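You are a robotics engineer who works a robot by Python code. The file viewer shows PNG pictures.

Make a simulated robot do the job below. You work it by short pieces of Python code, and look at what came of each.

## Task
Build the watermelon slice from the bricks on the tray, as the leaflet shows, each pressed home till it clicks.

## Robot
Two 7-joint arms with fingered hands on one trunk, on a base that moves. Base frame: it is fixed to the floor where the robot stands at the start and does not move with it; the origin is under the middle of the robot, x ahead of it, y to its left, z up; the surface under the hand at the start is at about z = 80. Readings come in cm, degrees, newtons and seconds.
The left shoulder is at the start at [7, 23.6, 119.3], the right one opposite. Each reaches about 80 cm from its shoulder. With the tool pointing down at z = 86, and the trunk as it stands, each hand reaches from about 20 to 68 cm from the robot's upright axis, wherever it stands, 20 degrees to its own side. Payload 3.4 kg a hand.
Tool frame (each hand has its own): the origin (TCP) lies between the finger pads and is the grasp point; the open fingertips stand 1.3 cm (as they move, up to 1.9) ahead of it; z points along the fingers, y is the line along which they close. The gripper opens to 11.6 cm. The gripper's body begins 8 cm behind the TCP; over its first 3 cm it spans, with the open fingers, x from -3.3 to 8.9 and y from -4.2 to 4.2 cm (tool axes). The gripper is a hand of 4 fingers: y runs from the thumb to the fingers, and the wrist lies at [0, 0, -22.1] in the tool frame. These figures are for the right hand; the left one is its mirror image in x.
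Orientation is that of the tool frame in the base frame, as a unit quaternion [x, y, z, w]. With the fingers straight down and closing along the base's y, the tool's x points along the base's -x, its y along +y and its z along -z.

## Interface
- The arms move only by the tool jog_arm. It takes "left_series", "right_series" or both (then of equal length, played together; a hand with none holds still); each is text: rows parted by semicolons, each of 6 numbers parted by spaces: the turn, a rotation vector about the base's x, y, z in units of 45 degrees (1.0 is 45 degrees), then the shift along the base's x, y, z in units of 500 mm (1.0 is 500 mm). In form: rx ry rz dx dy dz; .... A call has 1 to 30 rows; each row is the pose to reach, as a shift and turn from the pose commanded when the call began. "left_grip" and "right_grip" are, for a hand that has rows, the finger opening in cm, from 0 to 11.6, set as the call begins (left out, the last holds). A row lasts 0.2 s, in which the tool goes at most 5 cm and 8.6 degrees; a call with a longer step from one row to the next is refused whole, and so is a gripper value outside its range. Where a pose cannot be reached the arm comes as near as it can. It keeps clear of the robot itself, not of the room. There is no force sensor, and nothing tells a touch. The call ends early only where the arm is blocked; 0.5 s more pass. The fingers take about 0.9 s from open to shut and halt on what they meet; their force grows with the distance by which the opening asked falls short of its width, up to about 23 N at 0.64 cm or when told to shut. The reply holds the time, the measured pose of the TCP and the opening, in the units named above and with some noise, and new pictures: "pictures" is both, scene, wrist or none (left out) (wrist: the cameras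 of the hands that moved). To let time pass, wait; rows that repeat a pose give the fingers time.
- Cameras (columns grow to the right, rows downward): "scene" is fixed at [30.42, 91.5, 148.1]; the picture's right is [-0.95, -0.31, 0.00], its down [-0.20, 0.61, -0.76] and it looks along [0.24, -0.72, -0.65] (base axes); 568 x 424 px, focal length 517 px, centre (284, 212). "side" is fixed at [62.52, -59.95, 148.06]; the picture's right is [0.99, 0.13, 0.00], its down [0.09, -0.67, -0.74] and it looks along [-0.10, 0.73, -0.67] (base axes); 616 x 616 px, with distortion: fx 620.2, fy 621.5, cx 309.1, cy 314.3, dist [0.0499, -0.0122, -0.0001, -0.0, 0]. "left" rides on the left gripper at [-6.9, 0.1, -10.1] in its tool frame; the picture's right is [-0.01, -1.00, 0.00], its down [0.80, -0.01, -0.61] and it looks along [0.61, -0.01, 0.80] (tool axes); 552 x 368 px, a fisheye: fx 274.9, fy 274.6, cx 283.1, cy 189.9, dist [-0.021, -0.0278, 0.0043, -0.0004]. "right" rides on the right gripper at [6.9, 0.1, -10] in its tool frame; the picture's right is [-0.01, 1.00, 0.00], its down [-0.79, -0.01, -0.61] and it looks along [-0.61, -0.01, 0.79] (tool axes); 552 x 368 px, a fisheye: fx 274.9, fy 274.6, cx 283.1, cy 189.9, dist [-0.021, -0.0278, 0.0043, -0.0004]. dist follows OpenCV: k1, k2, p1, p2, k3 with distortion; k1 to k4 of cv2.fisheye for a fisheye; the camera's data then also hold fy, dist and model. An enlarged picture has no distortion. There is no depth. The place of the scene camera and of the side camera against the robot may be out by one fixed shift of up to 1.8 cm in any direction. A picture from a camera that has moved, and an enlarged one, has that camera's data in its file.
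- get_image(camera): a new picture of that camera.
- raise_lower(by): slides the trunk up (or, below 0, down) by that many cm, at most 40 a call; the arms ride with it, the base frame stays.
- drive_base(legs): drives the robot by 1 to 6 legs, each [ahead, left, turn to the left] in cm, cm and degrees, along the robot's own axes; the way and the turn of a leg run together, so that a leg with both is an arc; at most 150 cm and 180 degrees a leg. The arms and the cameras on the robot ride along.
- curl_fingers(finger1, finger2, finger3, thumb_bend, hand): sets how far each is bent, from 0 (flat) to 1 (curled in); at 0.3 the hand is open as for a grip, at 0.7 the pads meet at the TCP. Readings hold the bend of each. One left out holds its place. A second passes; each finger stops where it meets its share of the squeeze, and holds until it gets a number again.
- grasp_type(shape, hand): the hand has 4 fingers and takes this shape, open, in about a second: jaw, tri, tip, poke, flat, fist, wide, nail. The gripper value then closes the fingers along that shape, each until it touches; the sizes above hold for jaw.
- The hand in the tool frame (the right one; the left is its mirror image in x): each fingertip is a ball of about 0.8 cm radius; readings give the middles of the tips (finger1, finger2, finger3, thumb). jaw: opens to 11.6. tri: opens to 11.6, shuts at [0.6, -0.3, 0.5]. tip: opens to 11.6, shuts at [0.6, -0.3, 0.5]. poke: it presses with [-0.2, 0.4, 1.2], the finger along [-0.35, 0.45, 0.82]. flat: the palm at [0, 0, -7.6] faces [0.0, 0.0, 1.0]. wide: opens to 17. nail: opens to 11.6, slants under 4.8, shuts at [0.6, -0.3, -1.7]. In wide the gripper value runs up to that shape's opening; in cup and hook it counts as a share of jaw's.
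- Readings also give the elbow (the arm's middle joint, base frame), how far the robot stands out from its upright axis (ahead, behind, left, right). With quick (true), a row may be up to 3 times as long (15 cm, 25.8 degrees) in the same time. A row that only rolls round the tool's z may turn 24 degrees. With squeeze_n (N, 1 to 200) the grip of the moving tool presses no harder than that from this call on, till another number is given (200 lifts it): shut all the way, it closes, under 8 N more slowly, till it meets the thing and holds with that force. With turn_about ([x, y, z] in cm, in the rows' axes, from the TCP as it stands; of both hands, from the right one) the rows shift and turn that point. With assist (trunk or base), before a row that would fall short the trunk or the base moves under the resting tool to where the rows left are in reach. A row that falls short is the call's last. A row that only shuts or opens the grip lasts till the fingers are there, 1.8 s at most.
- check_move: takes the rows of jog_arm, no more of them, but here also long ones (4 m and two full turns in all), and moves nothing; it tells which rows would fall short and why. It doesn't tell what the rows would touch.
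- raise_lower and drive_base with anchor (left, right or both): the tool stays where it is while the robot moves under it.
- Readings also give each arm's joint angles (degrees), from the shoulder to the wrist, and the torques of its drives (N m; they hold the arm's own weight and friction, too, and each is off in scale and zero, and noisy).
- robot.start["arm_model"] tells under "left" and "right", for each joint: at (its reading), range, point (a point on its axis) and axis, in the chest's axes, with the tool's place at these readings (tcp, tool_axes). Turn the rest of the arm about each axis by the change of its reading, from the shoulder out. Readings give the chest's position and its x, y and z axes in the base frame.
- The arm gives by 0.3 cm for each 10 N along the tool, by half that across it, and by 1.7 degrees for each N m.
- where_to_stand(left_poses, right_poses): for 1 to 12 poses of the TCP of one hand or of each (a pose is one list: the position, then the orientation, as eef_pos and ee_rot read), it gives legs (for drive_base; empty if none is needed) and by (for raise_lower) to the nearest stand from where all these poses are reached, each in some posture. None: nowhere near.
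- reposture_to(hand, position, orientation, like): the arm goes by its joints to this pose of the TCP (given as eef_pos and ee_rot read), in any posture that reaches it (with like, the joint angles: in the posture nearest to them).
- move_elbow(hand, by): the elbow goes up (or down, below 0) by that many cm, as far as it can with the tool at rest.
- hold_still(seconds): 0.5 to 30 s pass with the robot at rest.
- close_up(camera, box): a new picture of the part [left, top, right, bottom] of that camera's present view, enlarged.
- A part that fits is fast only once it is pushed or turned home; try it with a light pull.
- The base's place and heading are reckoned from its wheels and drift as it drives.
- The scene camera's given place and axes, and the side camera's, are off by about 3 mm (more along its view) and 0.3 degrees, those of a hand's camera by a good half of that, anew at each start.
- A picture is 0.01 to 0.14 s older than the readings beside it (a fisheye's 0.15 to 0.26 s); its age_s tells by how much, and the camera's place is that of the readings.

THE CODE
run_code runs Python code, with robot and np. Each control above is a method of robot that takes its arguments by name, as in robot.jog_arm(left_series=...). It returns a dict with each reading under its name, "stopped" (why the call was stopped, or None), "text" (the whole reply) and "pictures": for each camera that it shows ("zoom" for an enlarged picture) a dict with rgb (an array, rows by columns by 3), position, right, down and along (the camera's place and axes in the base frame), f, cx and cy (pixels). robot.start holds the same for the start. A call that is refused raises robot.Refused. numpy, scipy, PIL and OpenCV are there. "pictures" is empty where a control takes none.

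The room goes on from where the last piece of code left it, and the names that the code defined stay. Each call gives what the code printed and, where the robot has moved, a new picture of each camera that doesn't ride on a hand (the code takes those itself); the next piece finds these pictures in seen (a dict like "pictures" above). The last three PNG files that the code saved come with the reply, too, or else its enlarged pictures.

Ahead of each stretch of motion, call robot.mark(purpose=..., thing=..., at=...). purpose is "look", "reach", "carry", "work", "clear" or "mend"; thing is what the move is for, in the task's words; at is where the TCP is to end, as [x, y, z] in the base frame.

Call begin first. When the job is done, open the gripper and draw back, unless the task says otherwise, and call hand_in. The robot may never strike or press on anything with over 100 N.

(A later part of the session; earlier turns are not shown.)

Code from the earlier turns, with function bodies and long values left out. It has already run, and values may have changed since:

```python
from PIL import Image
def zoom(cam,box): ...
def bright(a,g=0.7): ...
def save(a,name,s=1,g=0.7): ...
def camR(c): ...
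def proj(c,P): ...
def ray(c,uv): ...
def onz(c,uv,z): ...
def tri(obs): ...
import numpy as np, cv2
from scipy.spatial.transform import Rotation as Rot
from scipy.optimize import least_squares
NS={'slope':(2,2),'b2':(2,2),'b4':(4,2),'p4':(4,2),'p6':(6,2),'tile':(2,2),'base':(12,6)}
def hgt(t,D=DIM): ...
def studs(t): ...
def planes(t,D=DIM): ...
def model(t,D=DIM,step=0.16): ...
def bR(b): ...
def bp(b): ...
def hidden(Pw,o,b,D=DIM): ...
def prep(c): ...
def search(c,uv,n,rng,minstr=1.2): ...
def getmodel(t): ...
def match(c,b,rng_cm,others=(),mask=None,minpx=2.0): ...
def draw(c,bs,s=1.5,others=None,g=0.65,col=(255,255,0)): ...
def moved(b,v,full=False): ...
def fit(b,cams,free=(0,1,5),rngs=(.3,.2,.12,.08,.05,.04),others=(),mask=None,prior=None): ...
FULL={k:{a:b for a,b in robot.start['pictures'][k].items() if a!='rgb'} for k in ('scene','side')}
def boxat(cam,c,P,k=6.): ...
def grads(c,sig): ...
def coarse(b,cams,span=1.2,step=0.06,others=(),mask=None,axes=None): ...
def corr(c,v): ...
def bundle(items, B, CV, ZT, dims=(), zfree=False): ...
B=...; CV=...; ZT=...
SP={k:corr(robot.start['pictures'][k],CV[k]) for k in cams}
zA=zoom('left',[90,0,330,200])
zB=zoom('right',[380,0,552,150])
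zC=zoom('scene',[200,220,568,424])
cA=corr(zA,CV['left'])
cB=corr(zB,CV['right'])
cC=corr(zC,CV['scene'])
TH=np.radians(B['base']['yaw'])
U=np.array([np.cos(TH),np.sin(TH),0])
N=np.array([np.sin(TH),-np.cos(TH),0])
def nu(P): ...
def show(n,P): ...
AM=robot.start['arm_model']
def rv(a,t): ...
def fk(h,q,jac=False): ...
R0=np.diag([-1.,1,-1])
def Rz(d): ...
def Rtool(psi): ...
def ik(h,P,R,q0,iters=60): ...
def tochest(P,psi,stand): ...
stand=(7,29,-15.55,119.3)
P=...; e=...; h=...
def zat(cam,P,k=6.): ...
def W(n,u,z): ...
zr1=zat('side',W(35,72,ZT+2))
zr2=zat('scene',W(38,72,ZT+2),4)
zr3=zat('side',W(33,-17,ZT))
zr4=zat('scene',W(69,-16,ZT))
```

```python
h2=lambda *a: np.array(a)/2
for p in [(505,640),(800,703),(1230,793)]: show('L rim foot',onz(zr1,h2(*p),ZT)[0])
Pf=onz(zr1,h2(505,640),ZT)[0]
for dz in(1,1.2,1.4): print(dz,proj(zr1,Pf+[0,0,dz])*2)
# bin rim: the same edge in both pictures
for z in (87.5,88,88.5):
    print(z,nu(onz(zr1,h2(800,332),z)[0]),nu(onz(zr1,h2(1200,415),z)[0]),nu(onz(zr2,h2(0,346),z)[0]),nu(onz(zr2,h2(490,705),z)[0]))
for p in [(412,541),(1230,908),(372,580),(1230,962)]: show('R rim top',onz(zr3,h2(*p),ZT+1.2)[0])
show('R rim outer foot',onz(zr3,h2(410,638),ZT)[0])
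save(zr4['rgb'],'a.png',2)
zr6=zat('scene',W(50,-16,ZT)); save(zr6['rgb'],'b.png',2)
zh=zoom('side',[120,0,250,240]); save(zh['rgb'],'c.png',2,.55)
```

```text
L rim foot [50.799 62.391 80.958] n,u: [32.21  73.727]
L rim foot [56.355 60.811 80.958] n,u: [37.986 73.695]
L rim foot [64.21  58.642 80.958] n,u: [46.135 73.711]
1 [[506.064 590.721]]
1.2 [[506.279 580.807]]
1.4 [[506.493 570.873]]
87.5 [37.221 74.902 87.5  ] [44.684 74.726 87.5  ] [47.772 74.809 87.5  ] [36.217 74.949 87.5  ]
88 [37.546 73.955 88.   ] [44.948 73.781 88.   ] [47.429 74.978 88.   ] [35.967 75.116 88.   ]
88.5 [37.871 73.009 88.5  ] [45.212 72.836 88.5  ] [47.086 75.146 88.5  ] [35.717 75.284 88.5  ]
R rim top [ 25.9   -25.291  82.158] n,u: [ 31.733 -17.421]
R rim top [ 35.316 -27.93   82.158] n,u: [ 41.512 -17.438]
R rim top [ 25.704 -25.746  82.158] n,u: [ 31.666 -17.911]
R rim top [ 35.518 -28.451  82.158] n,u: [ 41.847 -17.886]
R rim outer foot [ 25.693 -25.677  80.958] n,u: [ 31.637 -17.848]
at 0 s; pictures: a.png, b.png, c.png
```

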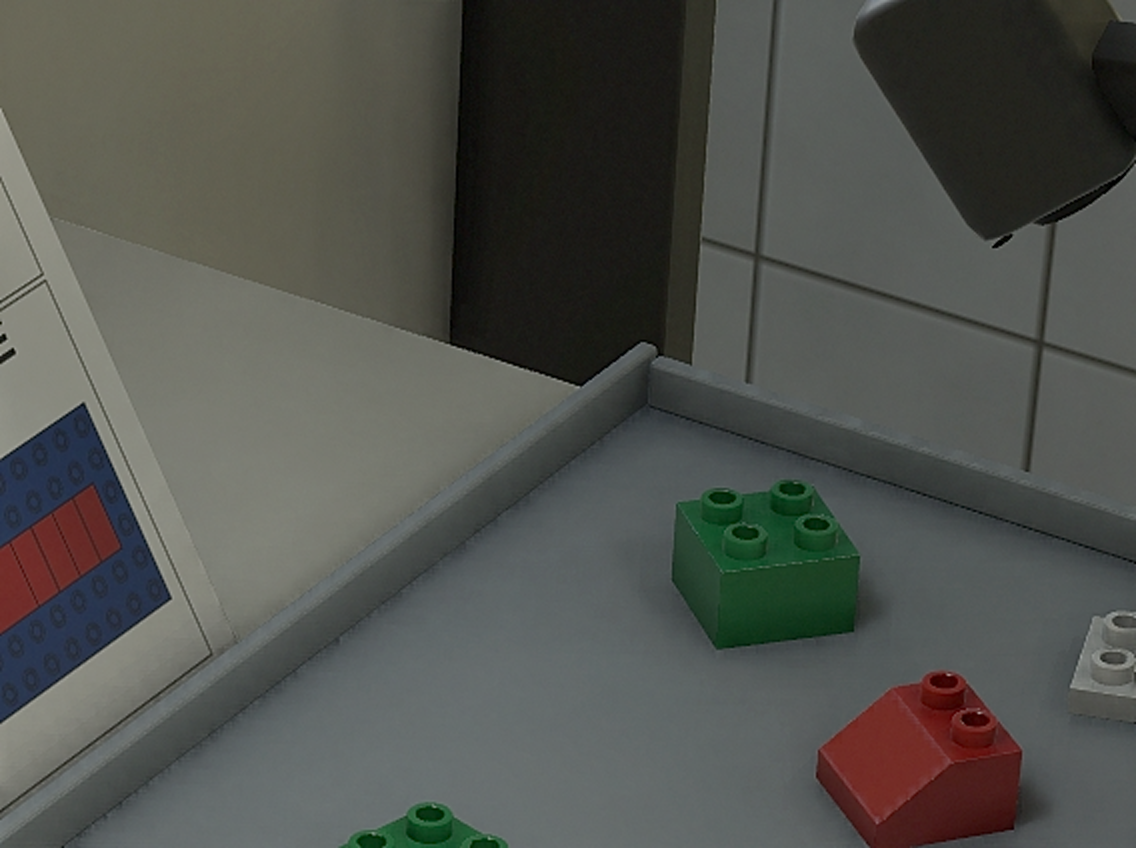

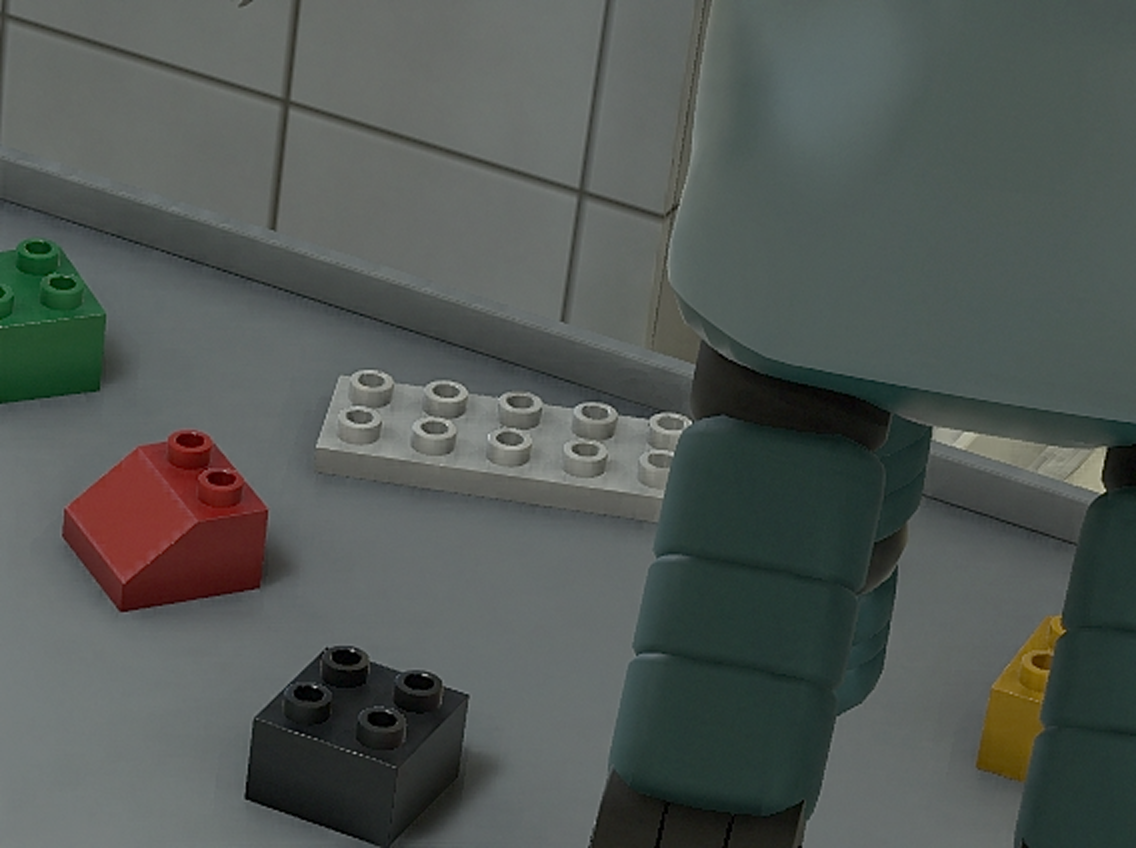

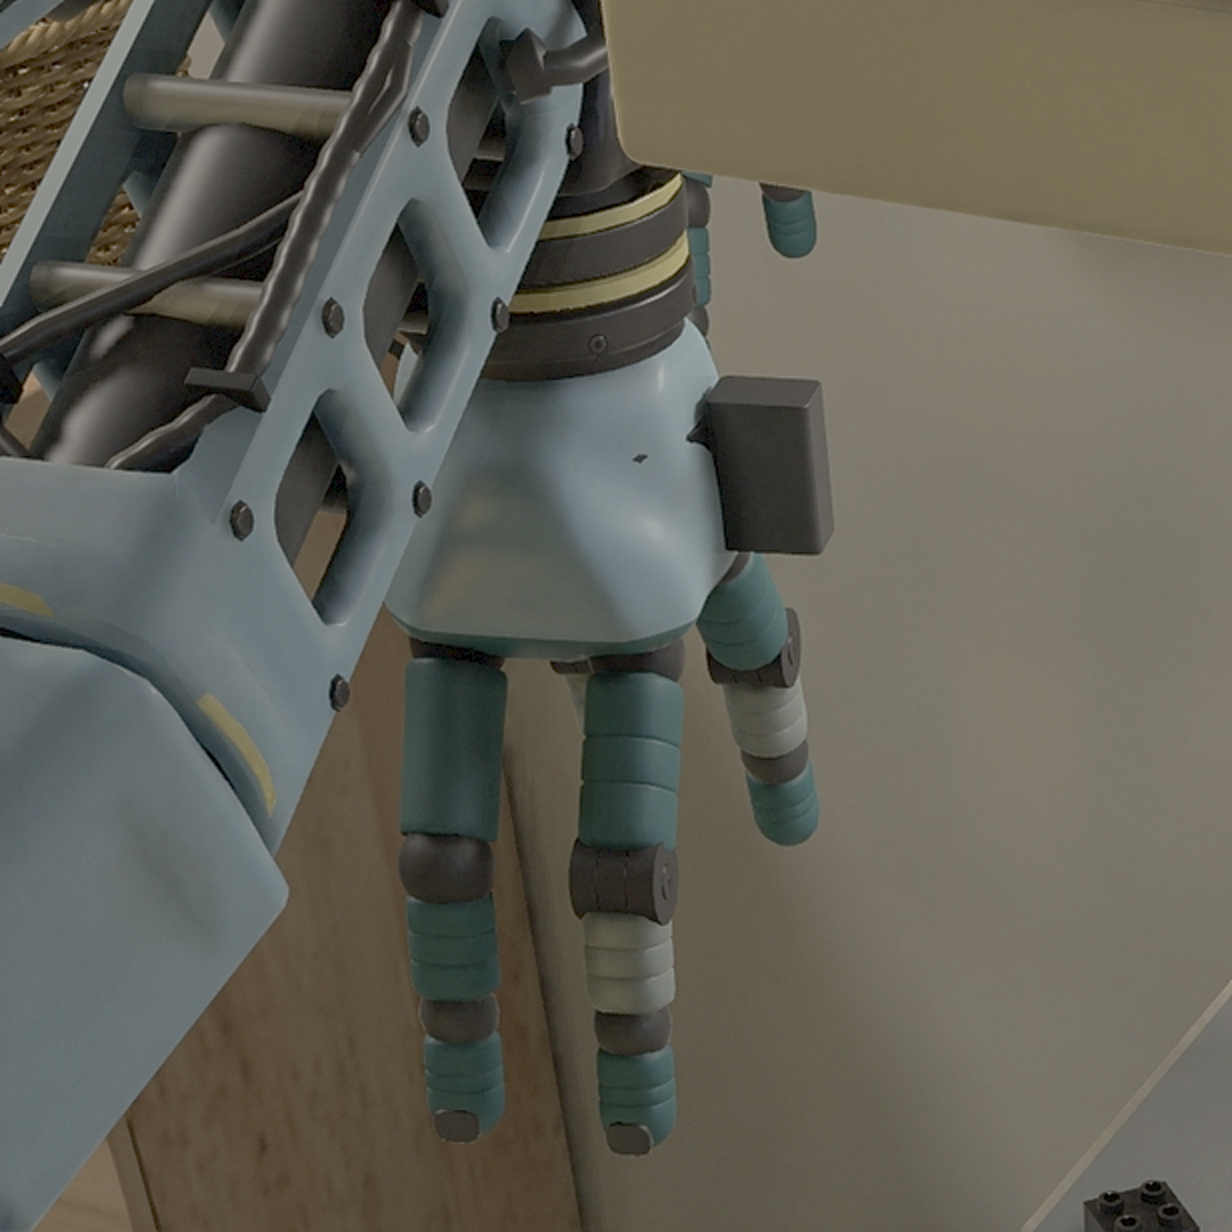

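```python
LAST=robot.start
def upd(r):
    global LAST
    if 'left_eef_pos' in r: LAST=r
    if r.get('stopped'): print('STOPPED:',r['stopped'])
    return r
def pose(h,r=None):
    r=r or LAST; return np.array(r[h+'_eef_pos'],float),Rot.from_quat(r[h+'_ee_rot']).as_matrix()
def psi_of(R): return np.degrees(np.arctan2(-R[1,0],-R[0,0]))
def tilt_of(R): return np.degrees(Rot.from_matrix(R@Rtool(psi_of(R)).T).as_rotvec())[:2]
def fmt(rows): return '; '.join(' '.join('%.5f'%v for v in np.r_[np.degrees(w)/45,d/50]) for w,d in rows)
def path(P0,wps,vmax=4.4,wmax=8.0,rnd=2.5,nmin=2,ease=True):
    """wps: list of (position, total turn vector in deg from the start). Corners are rounded; gives rows (turn, shift)."""
    K=[np.zeros(6)]+[np.r_[np.array(p,float)-P0,np.array(w,float)] for p,w in wps]
    K=np.array(K); d=np.diff(K,axis=0); L=np.maximum(np.maximum(np.linalg.norm(d[:,:3],axis=1)/vmax,np.linalg.norm(d[:,3:],axis=1)/wmax),1e-6)
    s=np.r_[0,np.cumsum(L)]; tot=s[-1]; ss=np.linspace(0,tot,600); X=np.stack([np.interp(ss,s,K[:,i]) for i in range(6)],1)
    if len(wps)>1 and rnd>0:
        k=int(min(250,rnd/vmax/tot*600))
        if k>0:
            Xp=np.r_[2*X[0]-X[k:0:-1],X,2*X[-1]-X[-2:-k-2:-1]]; ker=np.ones(2*k+1)/(2*k+1); X=np.stack([np.convolve(Xp[:,i],ker,'valid') for i in range(6)],1)
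    n=max(nmin,int(np.ceil(tot+(1.3 if ease else 0))))
    v=np.ones(n)
    if ease and n>2: v[0]=.55; v[-1]=.3; v[-2]=min(v[-2],.85)
    t=np.cumsum(v)/v.sum()*tot
    return [(np.radians([np.interp(a,ss,X[:,i]) for i in(3,4,5)]),np.array([np.interp(a,ss,X[:,i]) for i in(0,1,2)])) for a in t]
def turn(Rfrom,Rto,dpsi=None):
    w=np.degrees(Rot.from_matrix(Rto@Rfrom.T).as_rotvec())
    if dpsi is not None and w[2]*dpsi<0 and abs(dpsi)>120: w=w/np.linalg.norm(w)*(np.linalg.norm(w)-360)
    return w
def natq(h,P,psi,stand,q7=None):
    Pc,R=tochest(P,psi,stand); pr=psi-stand[2]; best=None
    g=(-40-pr) if h=='right' else (pr+140)
    q,e,mg,pt=ik(h,Pc,R,[72,20,-98,90,70,-80,np.clip(g,-160,160)])
    return q.round(0),round(e,2),round(mg),pt[3].round(0)
HD=-15.55; stand=(7,28.5,HD,119.3)
for h,n,pr in [('right','g2',-41.5),('right','gR',-14.5),('right','l6',-150.8),('right','l6',29.2),('right','w6',-161.8),('right','r4',-156.7),('right','k2',-82),('right','sC',-128),('right','sA',33.6),('right','sB',30),('right','sB',-150),
               ('left','gL',-45.6),('left','l4',-34.3),('left','l4',-214.3),('left','w4',-39.3),('left','r2',-90),('left','ti',-95),('left','sH',-170),('left','sD',-79),('left','k3',-133),('left','sF',-62),('left','sG',-58)]:
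    print(h,n,pr,*natq(h,bp(B[n])+[0,0,1.5],pr+HD,stand))
print(*natq('left',bp(B['base'])+[0,0,2],-90+HD,stand))
PL,RL=pose('left'); PR,RR=pose('right')
rl=path(PL,[([33.6,35.3,97],[0,0,-45.6])]); rr=path(PR,[([50,-25,97],[0,0,-41.5])])
print(len(rl),len(rr))
print(robot.check_move(left_series=fmt(rl))['text']); print(robot.check_move(right_series=fmt(rr))['text'])
print(natq('left',[33.6,35.3,97],-45.6,(0,0,0,119.3)))
```

```text
right g2 -41.5 [ 68.  51. -81.  63.  81. -76. -36.] 0.0 39 [ 25. -43.  -7.]
right gR -14.5 [ 69.  44. -86.  83.  76. -78. -36.] 0.0 37 [ 27. -41.  -8.]
right l6 -150.8 [ 64.  46. -86. 107.  68. -81. 123.] 0.0 34 [ 26. -42.  -9.]
right l6 29.2 [ 67.  46. -90. 107.  70. -79. -57.] 0.0 36 [ 26. -42.  -8.]
right w6 -161.8 [ 60.  77. -81.  96.  81. -71.  92.] 0.0 44 [ 15. -50.  -4.]
right r4 -156.7 [ 69.  23. -86.  72.  73. -81. 116.] 0.0 34 [ 32. -32.  -9.]
right k2 -82 [ 71.   4. -86.  50.  73. -80.  39.] 0.0 27 [ 33. -23.  -9.]
right sC -128 [ 65.  62. -83.  91.  78. -75.  68.] 0.0 40 [ 21. -47.  -6.]
right sA 33.6 [ 58.  62. -91. 135.  58. -81. -48.] 0.0 9 [ 20. -47.  -8.]
right sB 30 [ 57.  72. -86. 128.  65. -75. -62.] 0.0 16 [ 16. -49.  -6.]
right sB -150 [ 55.  72. -83. 128.  65. -76. 118.] 0.0 16 [ 16. -49.  -6.]
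left gL -45.6 [ 54.  87. -83. 122.  72. -67.  83.] 0.0 22 [10. 51. -2.]
left l4 -34.3 [ 69.  40. -82.  62.  79. -78.  77.] 0.0 37 [28. 39. -8.]
left l4 -214.3 [  69.   40.  -83.   62.   79.  -77. -102.] 0.0 38 [28. 39. -8.]
left w4 -39.3 [ 67.  50. -85.  92.  75. -78.  94.] 0.0 37 [25. 43. -7.]
left r2 -90 [ 60.  77. -82. 102.  79. -70.  26.] 0.0 42 [15. 49. -4.]
left ti -95 [ 64.  64. -82.  84.  81. -74.  15.] 0.0 41 [20. 47. -6.]
left sH -170 [ 54.  94. -84. 117.  78. -63. -54.] 0.0 27 [ 8. 51. -0.]
left sD -79 [ 71.   8. -86.  54.  74. -80.  57.] 0.0 31 [33. 24. -9.]
left k3 -133 [ 60.  55. -93. 133.  58. -82.  38.] 0.0 11 [22. 44. -9.]
left sF -62 [ 69.  34. -90.  94.  72. -80.  90.] 0.0 35 [29. 36. -9.]
left sG -58 [ 65.  46. -90. 116.  66. -81. 104.] 0.0 28 [26. 41. -9.]
[ 70.  20. -98. 108.  68. -83.  91.] 0.0 32 [32. 30. -9.]
7 9
every row is in reach
left fingertips at the last pose, as now bent (base frame): [[39.5, 38.5, 96.7], [36.9, 41.2, 96.7], [27.4, 31.9, 96.6], [30.1, 29.2, 96.6]]
every row is in reach
right fingertips at the last pose, as now bent (base frame): [[52.8, -19.0, 96.4], [55.6, -21.5, 96.4], [46.9, -31.4, 96.5], [44.0, -28.9, 96.5]]
(array([ 73.,  95., -75., 131.,  90., -88.,  81.]), np.float64(0.0), 13, array([ 7., 51.,  1.]))
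at 0 s; pictures: scene, side
```

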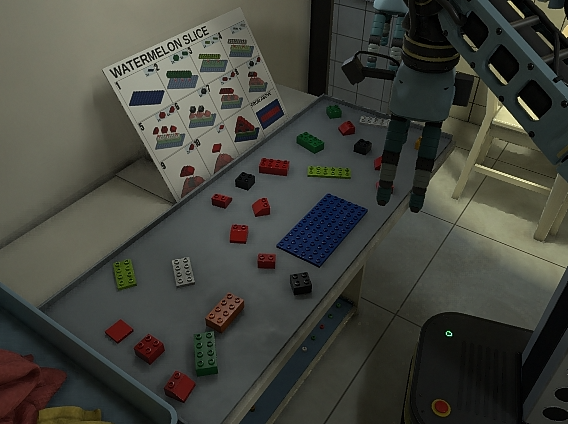

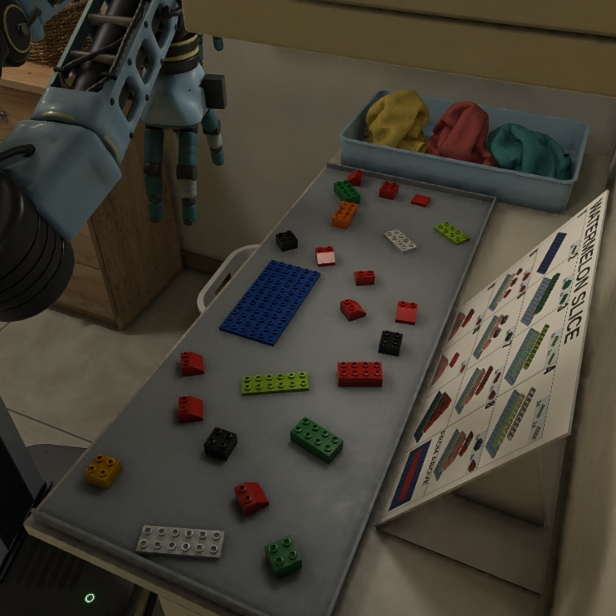

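```python
def quat(R): return [float(v) for v in Rot.from_matrix(R).as_quat()]
def mark(p,thing,at): robot.mark(purpose=p,thing=thing,at=[round(float(v),2) for v in at])
def status(h,r=None):
    r=r or LAST; P,R=pose(h,r)
    print(h,'t',r['time_s'],'P',P,'psi %.2f'%psi_of(R),'tilt',tilt_of(R).round(2),'w',r[h+'_gripper_width'],'q',r[h+'_joint angles'],'\n   tq',r[h+'_joint torques'],'tips',r[h+'_fingertips'])
mark('reach','green 2x2 brick',bp(B['g2'])+[0,0,1.9])
upd(robot.grasp_type(shape='tri',hand='right')); status('right')
upd(robot.jog_arm(right_series=fmt(rr),right_grip=4.8)); status('right')
mark('reach','green 2x4 brick',bp(B['gL'])+[0,0,1.9])
upd(robot.reposture_to(hand='left',position=[34.6,35.3,97],orientation=quat(Rtool(-45.6)),like=[73,95,-75,131,90,-88,81])); status('left')
print(LAST['stands out'],LAST['chest position'])
zz=zoom('right',[100,60,460,300]); save(zz['rgb'],'a.png',2)
```

```text
right t 0.9 P [ 41.14   1.73 111.5 ] psi -0.00 tilt [-0.23  0.11] w 11.59 q [90.2, 9.0, -64.8, 91.3, 90.8, -115.3, -7.5] 
   tq [8.66, -1.23, 3.06, 0.3, -0.19, 0.18, 0.17] tips [[1.9, 6.55, 0.51], [-1.94, 6.57, 0.5], [-1.87, -6.65, 0.42], [1.85, -6.62, 0.45]]
right t 3.8 P [ 49.94 -25.08  96.9 ] psi -41.22 tilt [-0.04 -0.11] w 4.68 q [86.1, 53.4, -85.2, 96.8, 87.7, -91.6, -5.4] 
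   tq [8.56, -0.08, 3.81, 0.27, -0.16, 0.03, 0.21] tips [[1.9, 3.08, 0.52], [-1.88, 3.11, 0.46], [-1.88, -3.2, 0.43], [1.88, -3.21, 0.46]]
left t 7.0 P [34.69 35.27 96.96] psi -45.43 tilt [-0.21  0.09] w 11.6 q [51.4, 94.1, -52.0, 129.7, 91.7, -87.9, 81.0] 
   tq [5.26, 5.23, 5.74, 0.12, 0.08, 0.08, 0.03] tips [[-1.92, 6.58, 0.52], [1.96, 6.58, 0.55], [1.95, -6.58, 0.44], [-1.87, -6.58, 0.51]]
[56.3, 26.3, 57.7, 50.5] [0.27, 0.04, 119.12]
at 7 s; pictures: scene, side, a.png
```

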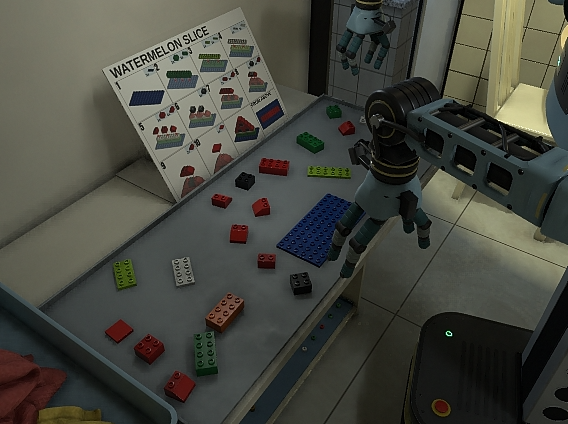

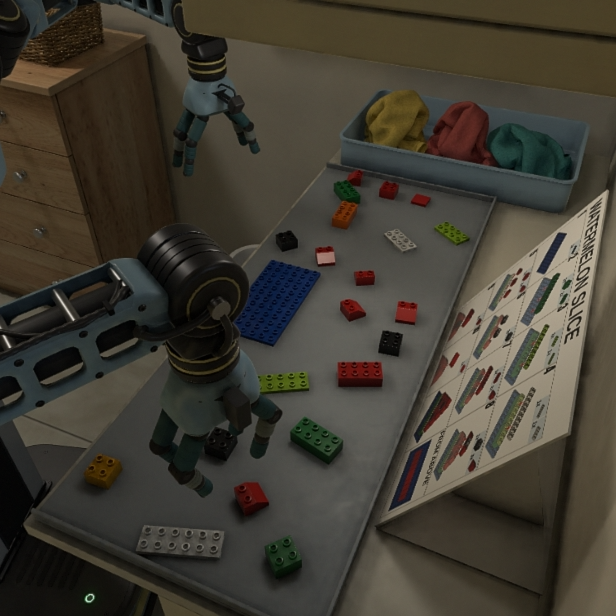

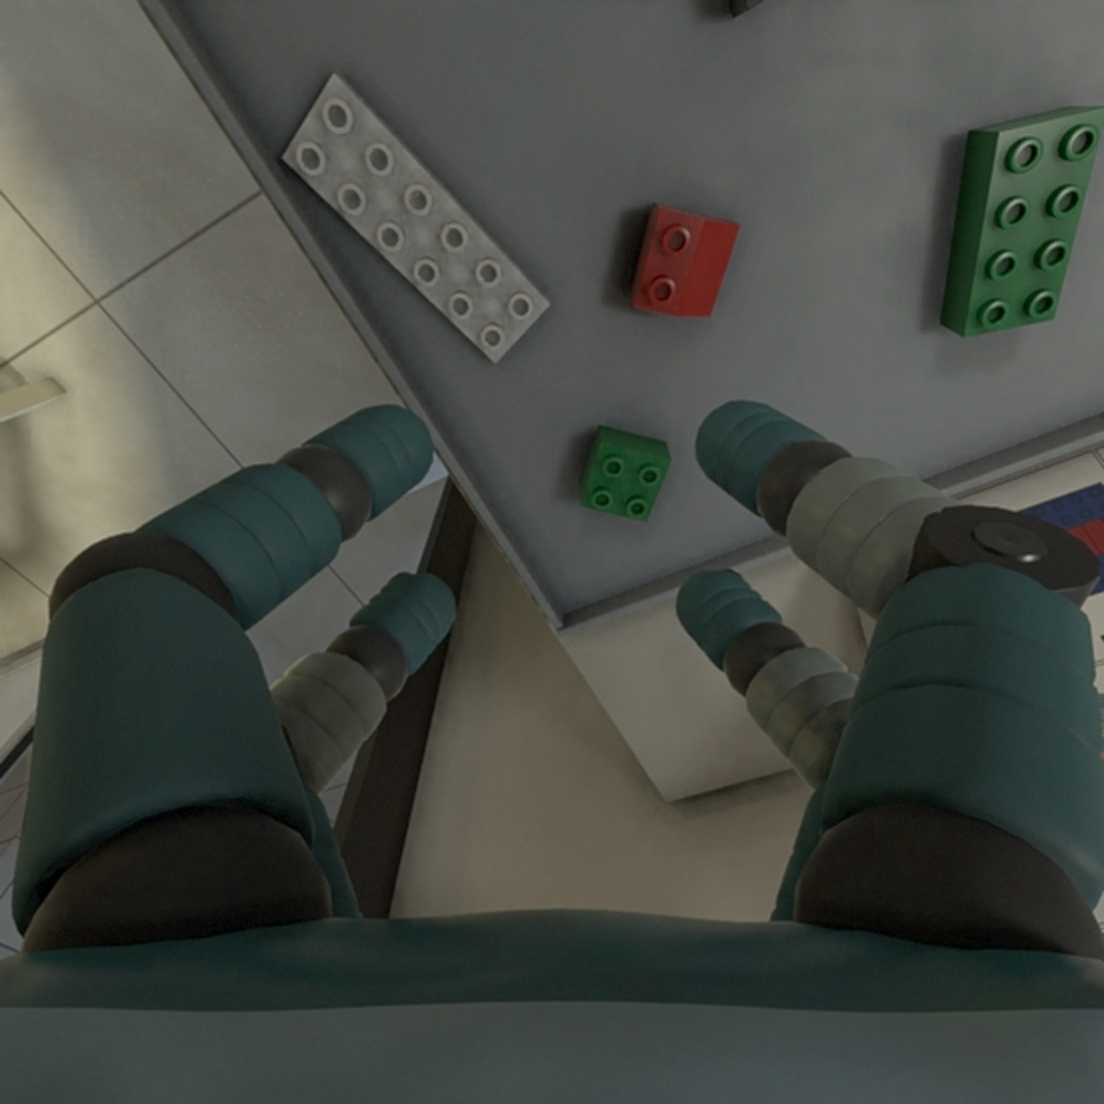

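```python
print(LAST['right_bend'],LAST['right_shape'])
def camdata(c): return {k:v for k,v in c.items() if k!='rgb' and k[0]!='_'}
def setpose(c,pos,M):
    o=dict(c); o['position']=np.array(pos,float); o['right'],o['down'],o['along']=M; return o
def seg_dist(Pw,o,a,b):
    # distance of the sight lines (Pw -> o) from the segment a-b
    d=o-Pw; L=np.linalg.norm(d,axis=1,keepdims=True); d=d/L; best=np.full(len(Pw),1e9)
    for s in np.linspace(0,1,7):
        c=a+(b-a)*s; t=np.clip(((c-Pw)*d).sum(1),0,L[:,0]); best=np.minimum(best,np.linalg.norm(Pw+d*t[:,None]-c,axis=1))
    return best
def finger_chain(tip,l1=4.3,l2=5.15,by=3.3,bz=-7.6):
    sg=np.sign(tip[1]) or 1; b=np.array([by,bz]); t=np.array([abs(tip[1]),tip[2]]); d=np.linalg.norm(t-b); d=min(d,l1+l2-1e-3)
    a=(l1*l1-l2*l2+d*d)/(2*d); hh=np.sqrt(max(l1*l1-a*a,0)); e=(t-b)/np.linalg.norm(t-b); k=b+a*e+hh*np.array([e[1],-e[0]])
    return [np.array([tip[0],sg*p[0],p[1]]) for p in(b,k,t)]
def handmask(h,P,R,tips,pad=0.15):
    segs=[]
    for t in tips:
        b,k,t=[P+R@p for p in finger_chain(t)]; segs+=[(b,k,1.3),(k,k+(t-k)*.5,1.1),(k+(t-k)*.5,t,.85)]
    for x in(-1.5,1.5):
        for y in(-2,2): segs.append((P+R@np.array([x,y,-9.5]),P+R@np.array([x,y,-24]),2.0))
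    def m(Pw,o):
        hid=np.zeros(len(Pw),bool)
        for a,b,r in segs: hid|=seg_dist(Pw,o,a,b)<r+pad
        return hid
    return m
P,R=pose('right'); cz=zz
a=cv2.resize(bright(zz['rgb']),None,fx=2,fy=2)
for t in LAST['right_fingertips']:
    ch=[P+R@p for p in finger_chain(t)]; uv=proj(cz,ch)*2
    for i in range(2): cv2.line(a,tuple(uv[i].astype(int)),tuple(uv[i+1].astype(int)),(255,255,0),1)
    cv2.circle(a,tuple(uv[2].astype(int)),int(2*cz['f']*.8/((ch[2]-cz['position'])@cz['along'])),(255,0,255),1)
    print([p.round(2) for p in finger_chain(t)])
Image.fromarray(a).save('a.png')
zq=zat('side',P+[0,0,4],4); a=cv2.resize(bright(zq['rgb'],.55),None,fx=2,fy=2)
for t in LAST['right_fingertips']:
    ch=[P+R@p for p in finger_chain(t)]; uv=proj(zq,ch)*2
    for i in range(2): cv2.line(a,tuple(uv[i].astype(int)),tuple(uv[i+1].astype(int)),(255,255,0),1)
    cv2.circle(a,tuple(uv[2].astype(int)),int(2*zq['f']*.8/((ch[2]-zq['position'])@zq['along'])),(255,0,255),1)
Image.fromarray(a).save('b.png')
```

```text
[0.54, 0.54, 0.53, 0.54] tri
[array([ 1.9,  3.3, -7.6]), array([ 1.9 ,  5.6 , -3.97]), array([1.9 , 3.08, 0.52])]
[array([-1.88,  3.3 , -7.6 ]), array([-1.88,  5.67, -4.01]), array([-1.88,  3.11,  0.46])]
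[array([-1.88, -3.3 , -7.6 ]), array([-1.88, -5.73, -4.05]), array([-1.88, -3.2 ,  0.43])]
[array([ 1.88, -3.3 , -7.6 ]), array([ 1.88, -5.71, -4.04]), array([ 1.88, -3.21,  0.46])]
at 7 s; pictures: a.png, b.png
```

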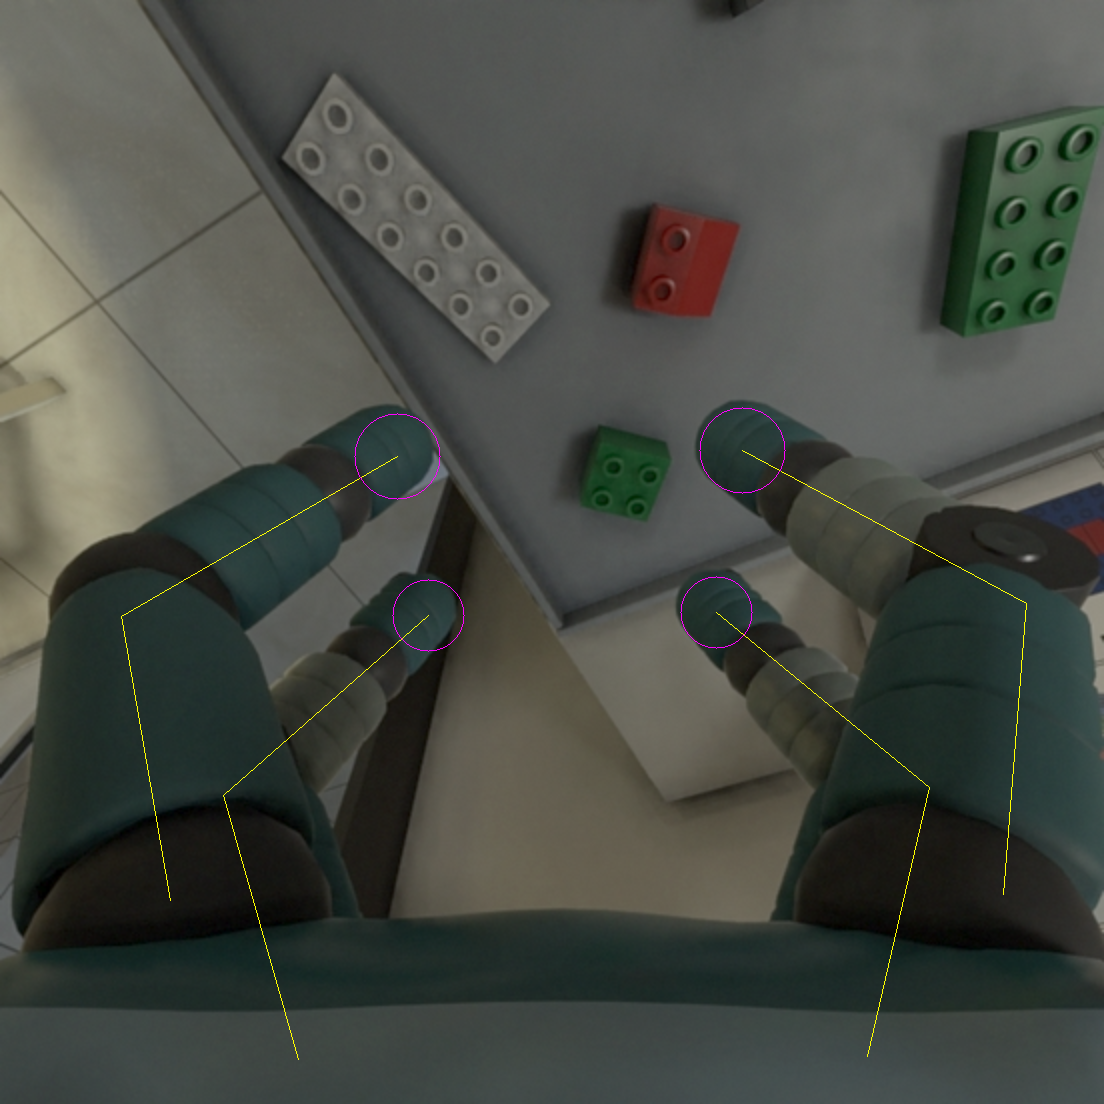

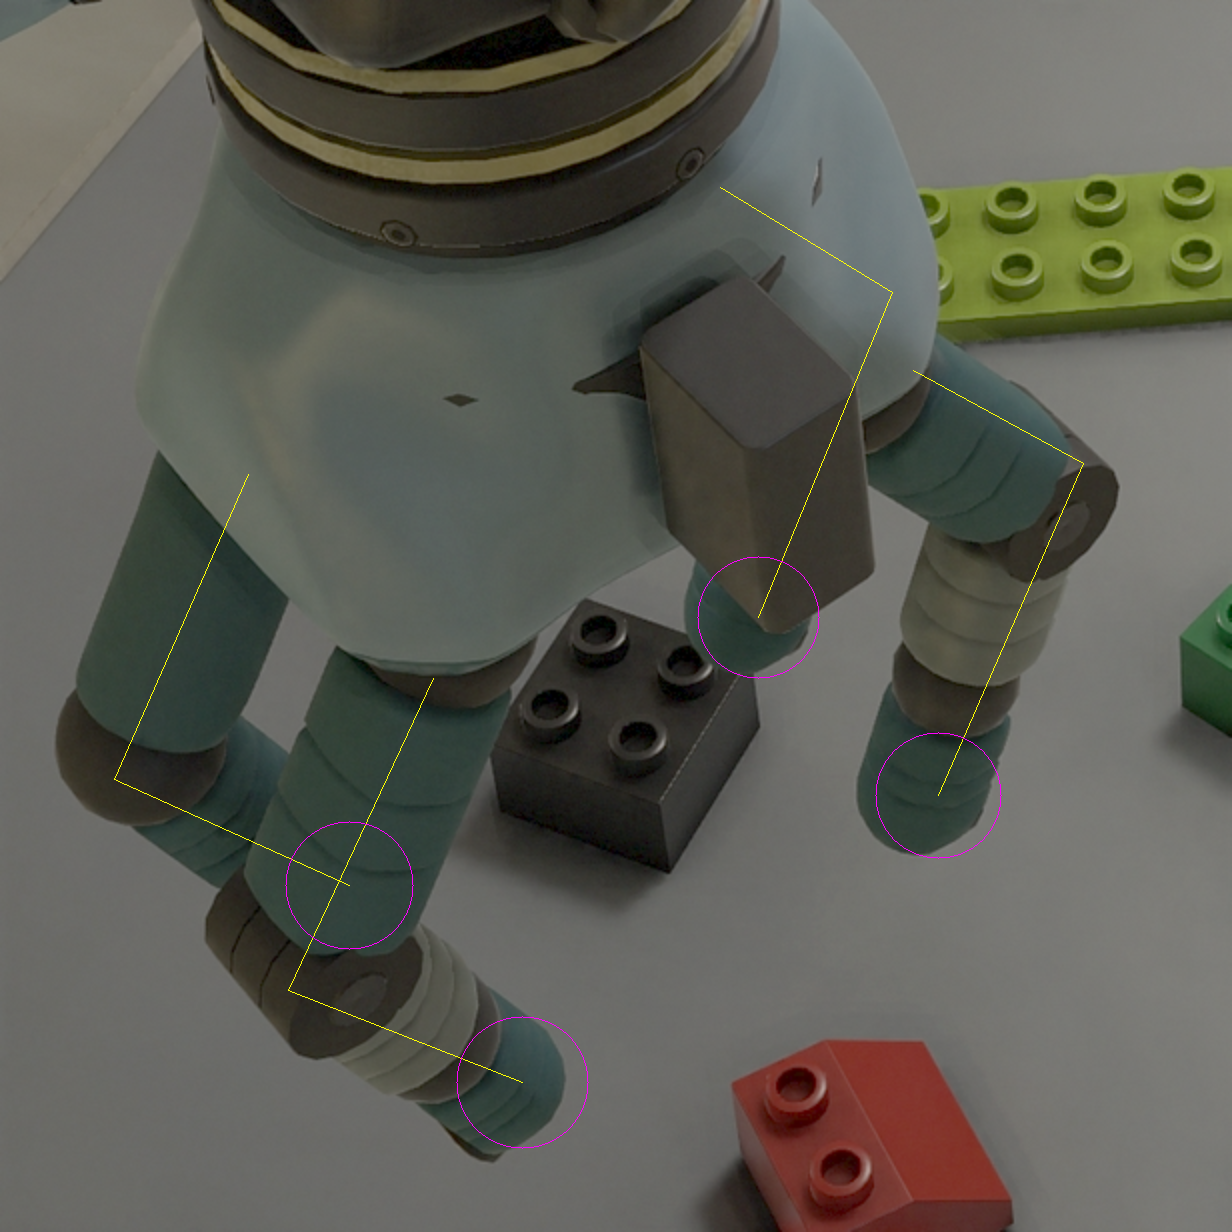

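```python
def locate(pics,bricks,v0=None,mask=None,rngs=(.35,.25,.15,.08,.05,.035),occ=None,prior=(.5,.5,.5,1,1,1)):
    v=np.zeros(6) if v0 is None else np.array(v0,float); vin=v.copy(); occ=bricks if occ is None else occ
    for p in pics: prep(p)
    for rg in rngs:
        ms=[]
        for p in pics:
            c=corr(p,v); H,W_=p['rgb'].shape[:2]
            for b in bricks:
                d=(bp(b)-c['position'])@c['along']
                if d<1 and b['t']!='base': continue
                u=proj(c,bp(b))[0]; mg=c['f']*NS[b['t']][0]/max(d,1)
                if not(-mg<u[0]<W_+mg and -mg<u[1]<H+mg): continue
                m=match(c,b,rg,occ,mask)
                if m is not None and len(m['idx'])>10: ms.append((p,getmodel(b['t'])[0][m['idx']]@bR(b).T+bp(b),m))
        def res(x):
            return np.concatenate([((proj(corr(p,x),Pw)-m['q'])*m['n']).sum(1)*m['w']/max(1,rg*m['ppc']/4) for p,Pw,m in ms]+[(x-vin)/np.array(prior)*.5])
        v=least_squares(res,v,loss='cauchy',f_scale=.8,x_scale=[.1,.1,.1,.3,.3,.3]).x
    off=np.concatenate([m['off'] for _,_,m in ms])
    return v,(len(off),sum(m['nvis'] for _,_,m in ms),round(float(np.median(abs(off))),2))
def wide(h):
    return [zoom(h,b) for b in ([130,10,290,170],[270,10,430,170],[215,110,351,246])]
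CAL=[]
for h in('right','left'):
    pics=wide(h) if h=='right' else [zoom(h,b) for b in([130,5,290,165],[270,5,430,165],[380,20,500,140])]
    P,R=pose(h); m=handmask(h,P,R,LAST[h+'_fingertips'],.3)
    v,q=locate(pics,list(B.values()),mask=m); print(h,v,q)
    CAL.append(dict(h=h,P=P,R=R,c=camdata(pics[0]),v=v,stand=0))
    Image.fromarray(np.hstack([draw(corr(p,v),list(B.values()),1) for p in pics])).save(h+'.png')
    c=pics[0]; print('cam in tool',R.T@(c['position']-P),(camR(c)@R).round(4))
for h in('right','left'):
    P,R=pose(h,robot.start); c=robot.start['pictures'][h]; print('cam in tool',R.T@(c['position']-P),(camR(c)@R).round(4))
```

```text
right [ 0.002 -0.041  0.053 -0.015  0.046 -0.042] (1548, 1586, 0.19)
cam in tool [  6.833  -0.093 -10.033] [[-0.011  1.    -0.001]
 [-0.794 -0.009 -0.607]
 [-0.607 -0.006  0.794]]
left [ 0.335 -0.417 -0.056  0.727  0.169  1.005] (92, 100, 0.38)
cam in tool [ -6.642  -0.149 -10.009] [[-0.006 -1.     0.002]
 [ 0.795 -0.006 -0.607]
 [ 0.607 -0.003  0.795]]
cam in tool [ 6.91 -0.05 -9.96] [[-0.009  1.    -0.001]
 [-0.795 -0.008 -0.606]
 [-0.606 -0.005  0.795]]
cam in tool [ -6.609   0.134 -10.243] [[-0.01  -1.    -0.001]
 [ 0.795 -0.007 -0.606]
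 [ 0.606 -0.007  0.795]]
at 7 s; pictures: right.png, left.png
```

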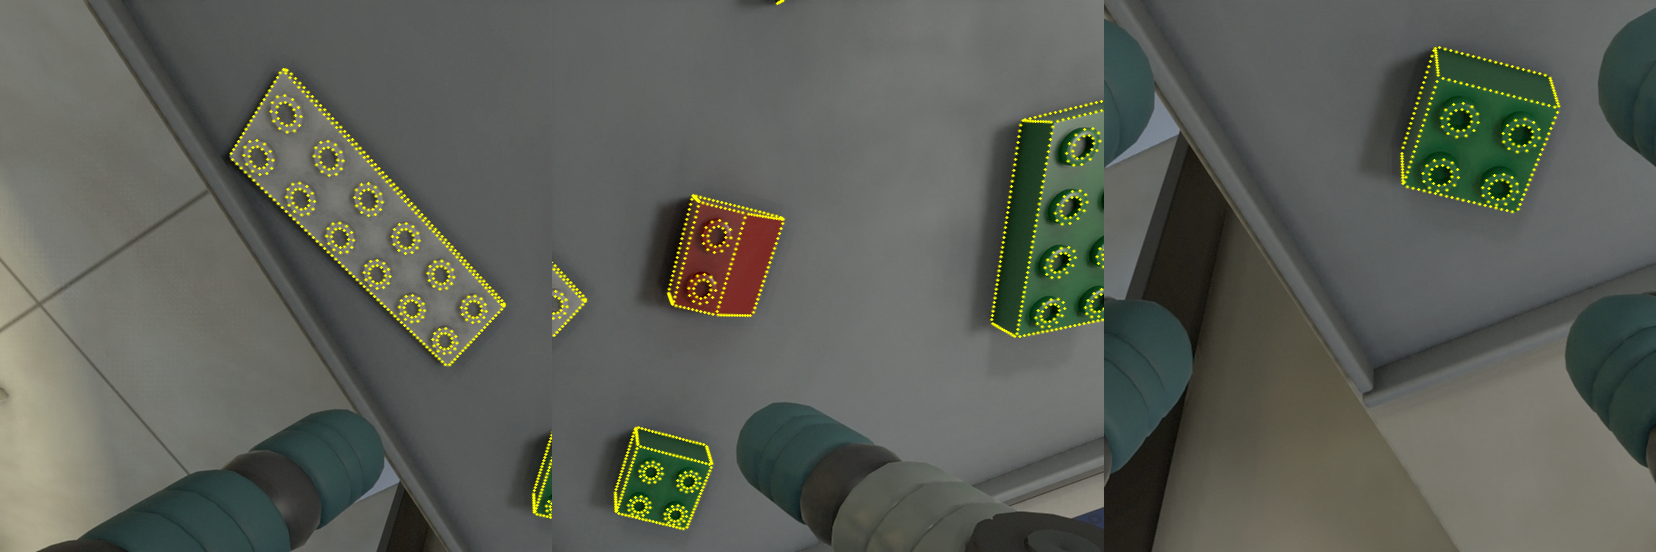

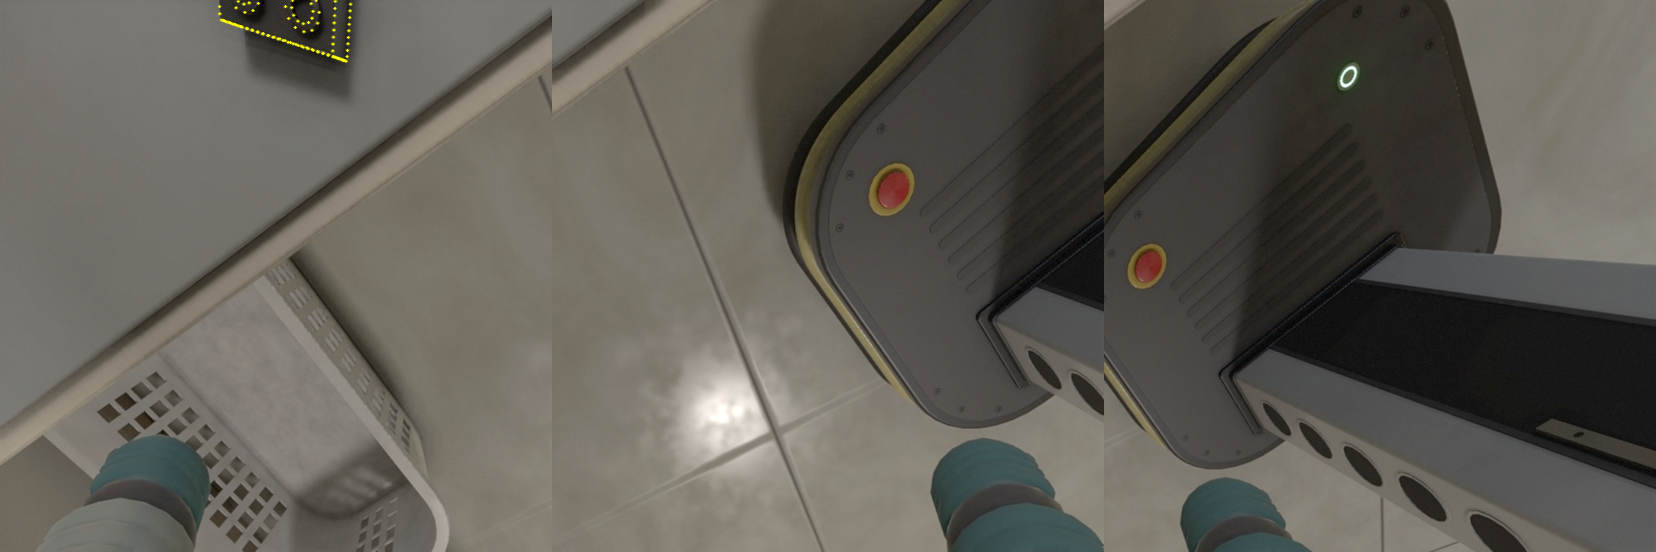

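```python
PRE={h:(zoom(h,[130,70,430,230]),dict(LAST)) for h in('right','left')}
mark('reach','green 2x2 brick',bp(B['g2'])+[0,0,1.9])
r=upd(robot.drive_base(legs=[[9.83,27.5,-15.55]])); print(r['text'])
```

```text
time_s: 9.5
left_eef_pos: [56.89, 50.65, 96.99]
left_ee_rot: [0.512, 0.859, -0.002, -0.001]
left_gripper_width: 11.6
left_shape: jaw
left_bend: [0.3, 0.3, 0.3, 0.3]
left_fingertips: [[-1.92, 6.58, 0.52], [1.96, 6.58, 0.55], [1.95, -6.58, 0.44], [-1.87, -6.58, 0.51]]
left_joint angles: [51.4, 94.1, -52.0, 129.7, 91.7, -87.9, 81.0]
left_joint torques: [4.92, 5.18, 5.75, 0.09, 0.11, 0.13, 0.02]
left_elbow: [35.91, 72.95, 120.11]
right_eef_pos: [54.73, -11.61, 96.94]
right_ee_rot: [0.48, 0.877, 0.0, 0.001]
right_gripper_width: 4.68
right_shape: tri
right_bend: [0.54, 0.54, 0.53, 0.54]
right_fingertips: [[1.9, 3.08, 0.52], [-1.88, 3.11, 0.46], [-1.88, -3.2, 0.43], [1.88, -3.21, 0.46]]
right_joint angles: [86.3, 53.3, -85.1, 96.9, 87.8, -92.0, -5.4]
right_joint torques: [8.31, 0.73, 3.59, 0.83, -0.15, 0.14, 0.2]
right_elbow: [26.1, -22.96, 118.01]
trunk travel left (down, up): [-69.7, 24.3]
robot x, y, heading: [13.42, 26.19, -15.9]
stands out: [56.3, 26.3, 57.8, 50.4]
chest position: [14.09, 26.11, 119.06]
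chest axes: [[0.961, -0.2764, -0.0026], [0.2764, 0.961, -0.001], [0.0028, 0.0002, 1.0]]
at 10 s; pictures: scene, side, 122_zoom.png, 123_zoom.png
```

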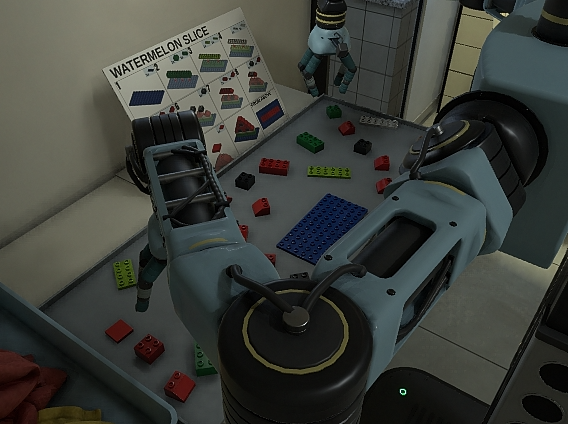

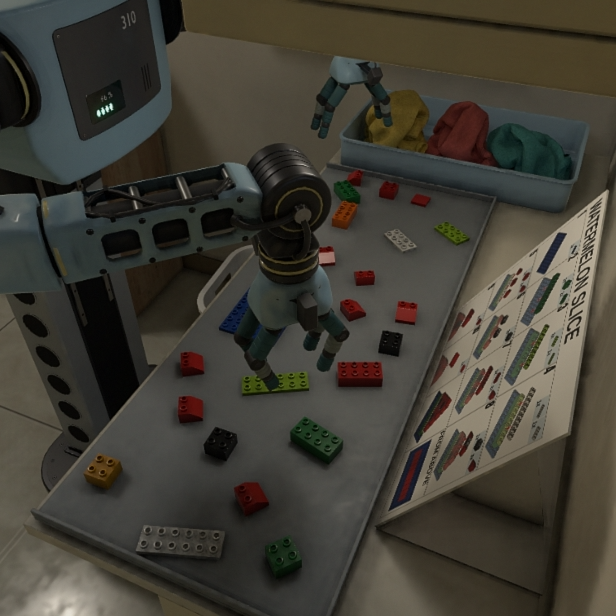

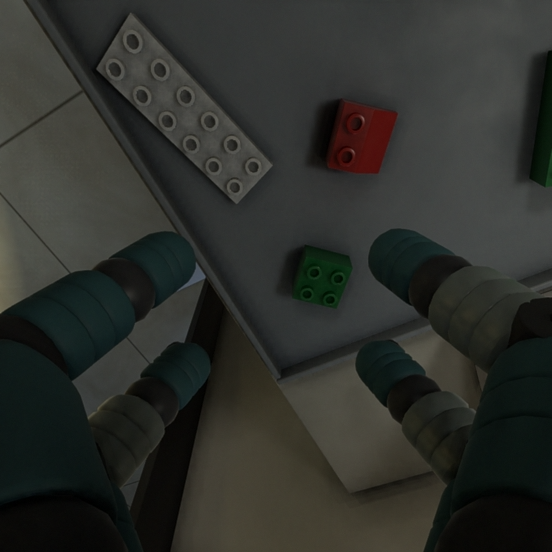

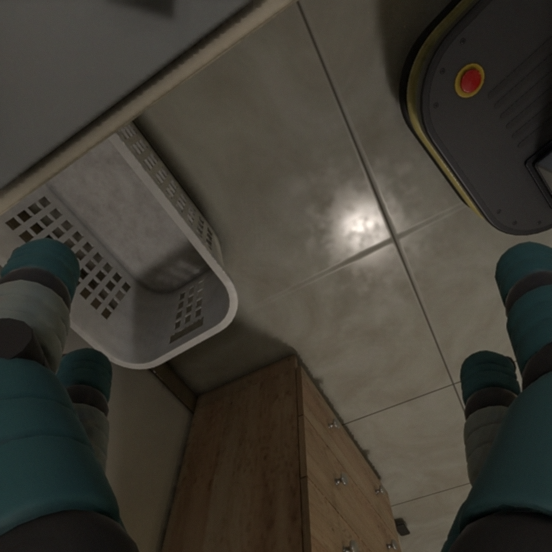

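```python
LOC={}
for h in('right','left'):
    pics=wide(h); P,R=pose(h); m=handmask(h,P,R,LAST[h+'_fingertips'],.3)
    v,q=locate(pics,list(B.values()),mask=m,rngs=(.8,.6,.45,.35,.25,.15,.08,.05,.035),prior=(1,1,.3,.4,.4,1)); print(h,v,q)
    LOC[h]=(pics,v)
    Image.fromarray(np.hstack([draw(corr(p,v),list(B.values()),1) for p in pics])).save(h+'.png')
    c=pics[0]; print('cam in tool',R.T@(c['position']-P),(camR(c)@R).round(4))
```

```text
right [ 0.033  0.058 -0.021 -0.034  0.149 -0.016] (1187, 1224, 0.2)
cam in tool [  6.65   -0.057 -10.112] [[-0.007  1.    -0.003]
 [-0.794 -0.007 -0.608]
 [-0.608 -0.002  0.794]]
left [-0.057  0.019  0.137 -0.041 -0.03   0.018] (1768, 1837, 0.2)
cam in tool [ -6.837  -0.148 -10.007] [[-0.01  -1.     0.002]
 [ 0.795 -0.009 -0.607]
 [ 0.606 -0.005  0.795]]
at 10 s; pictures: right.png, left.png
```

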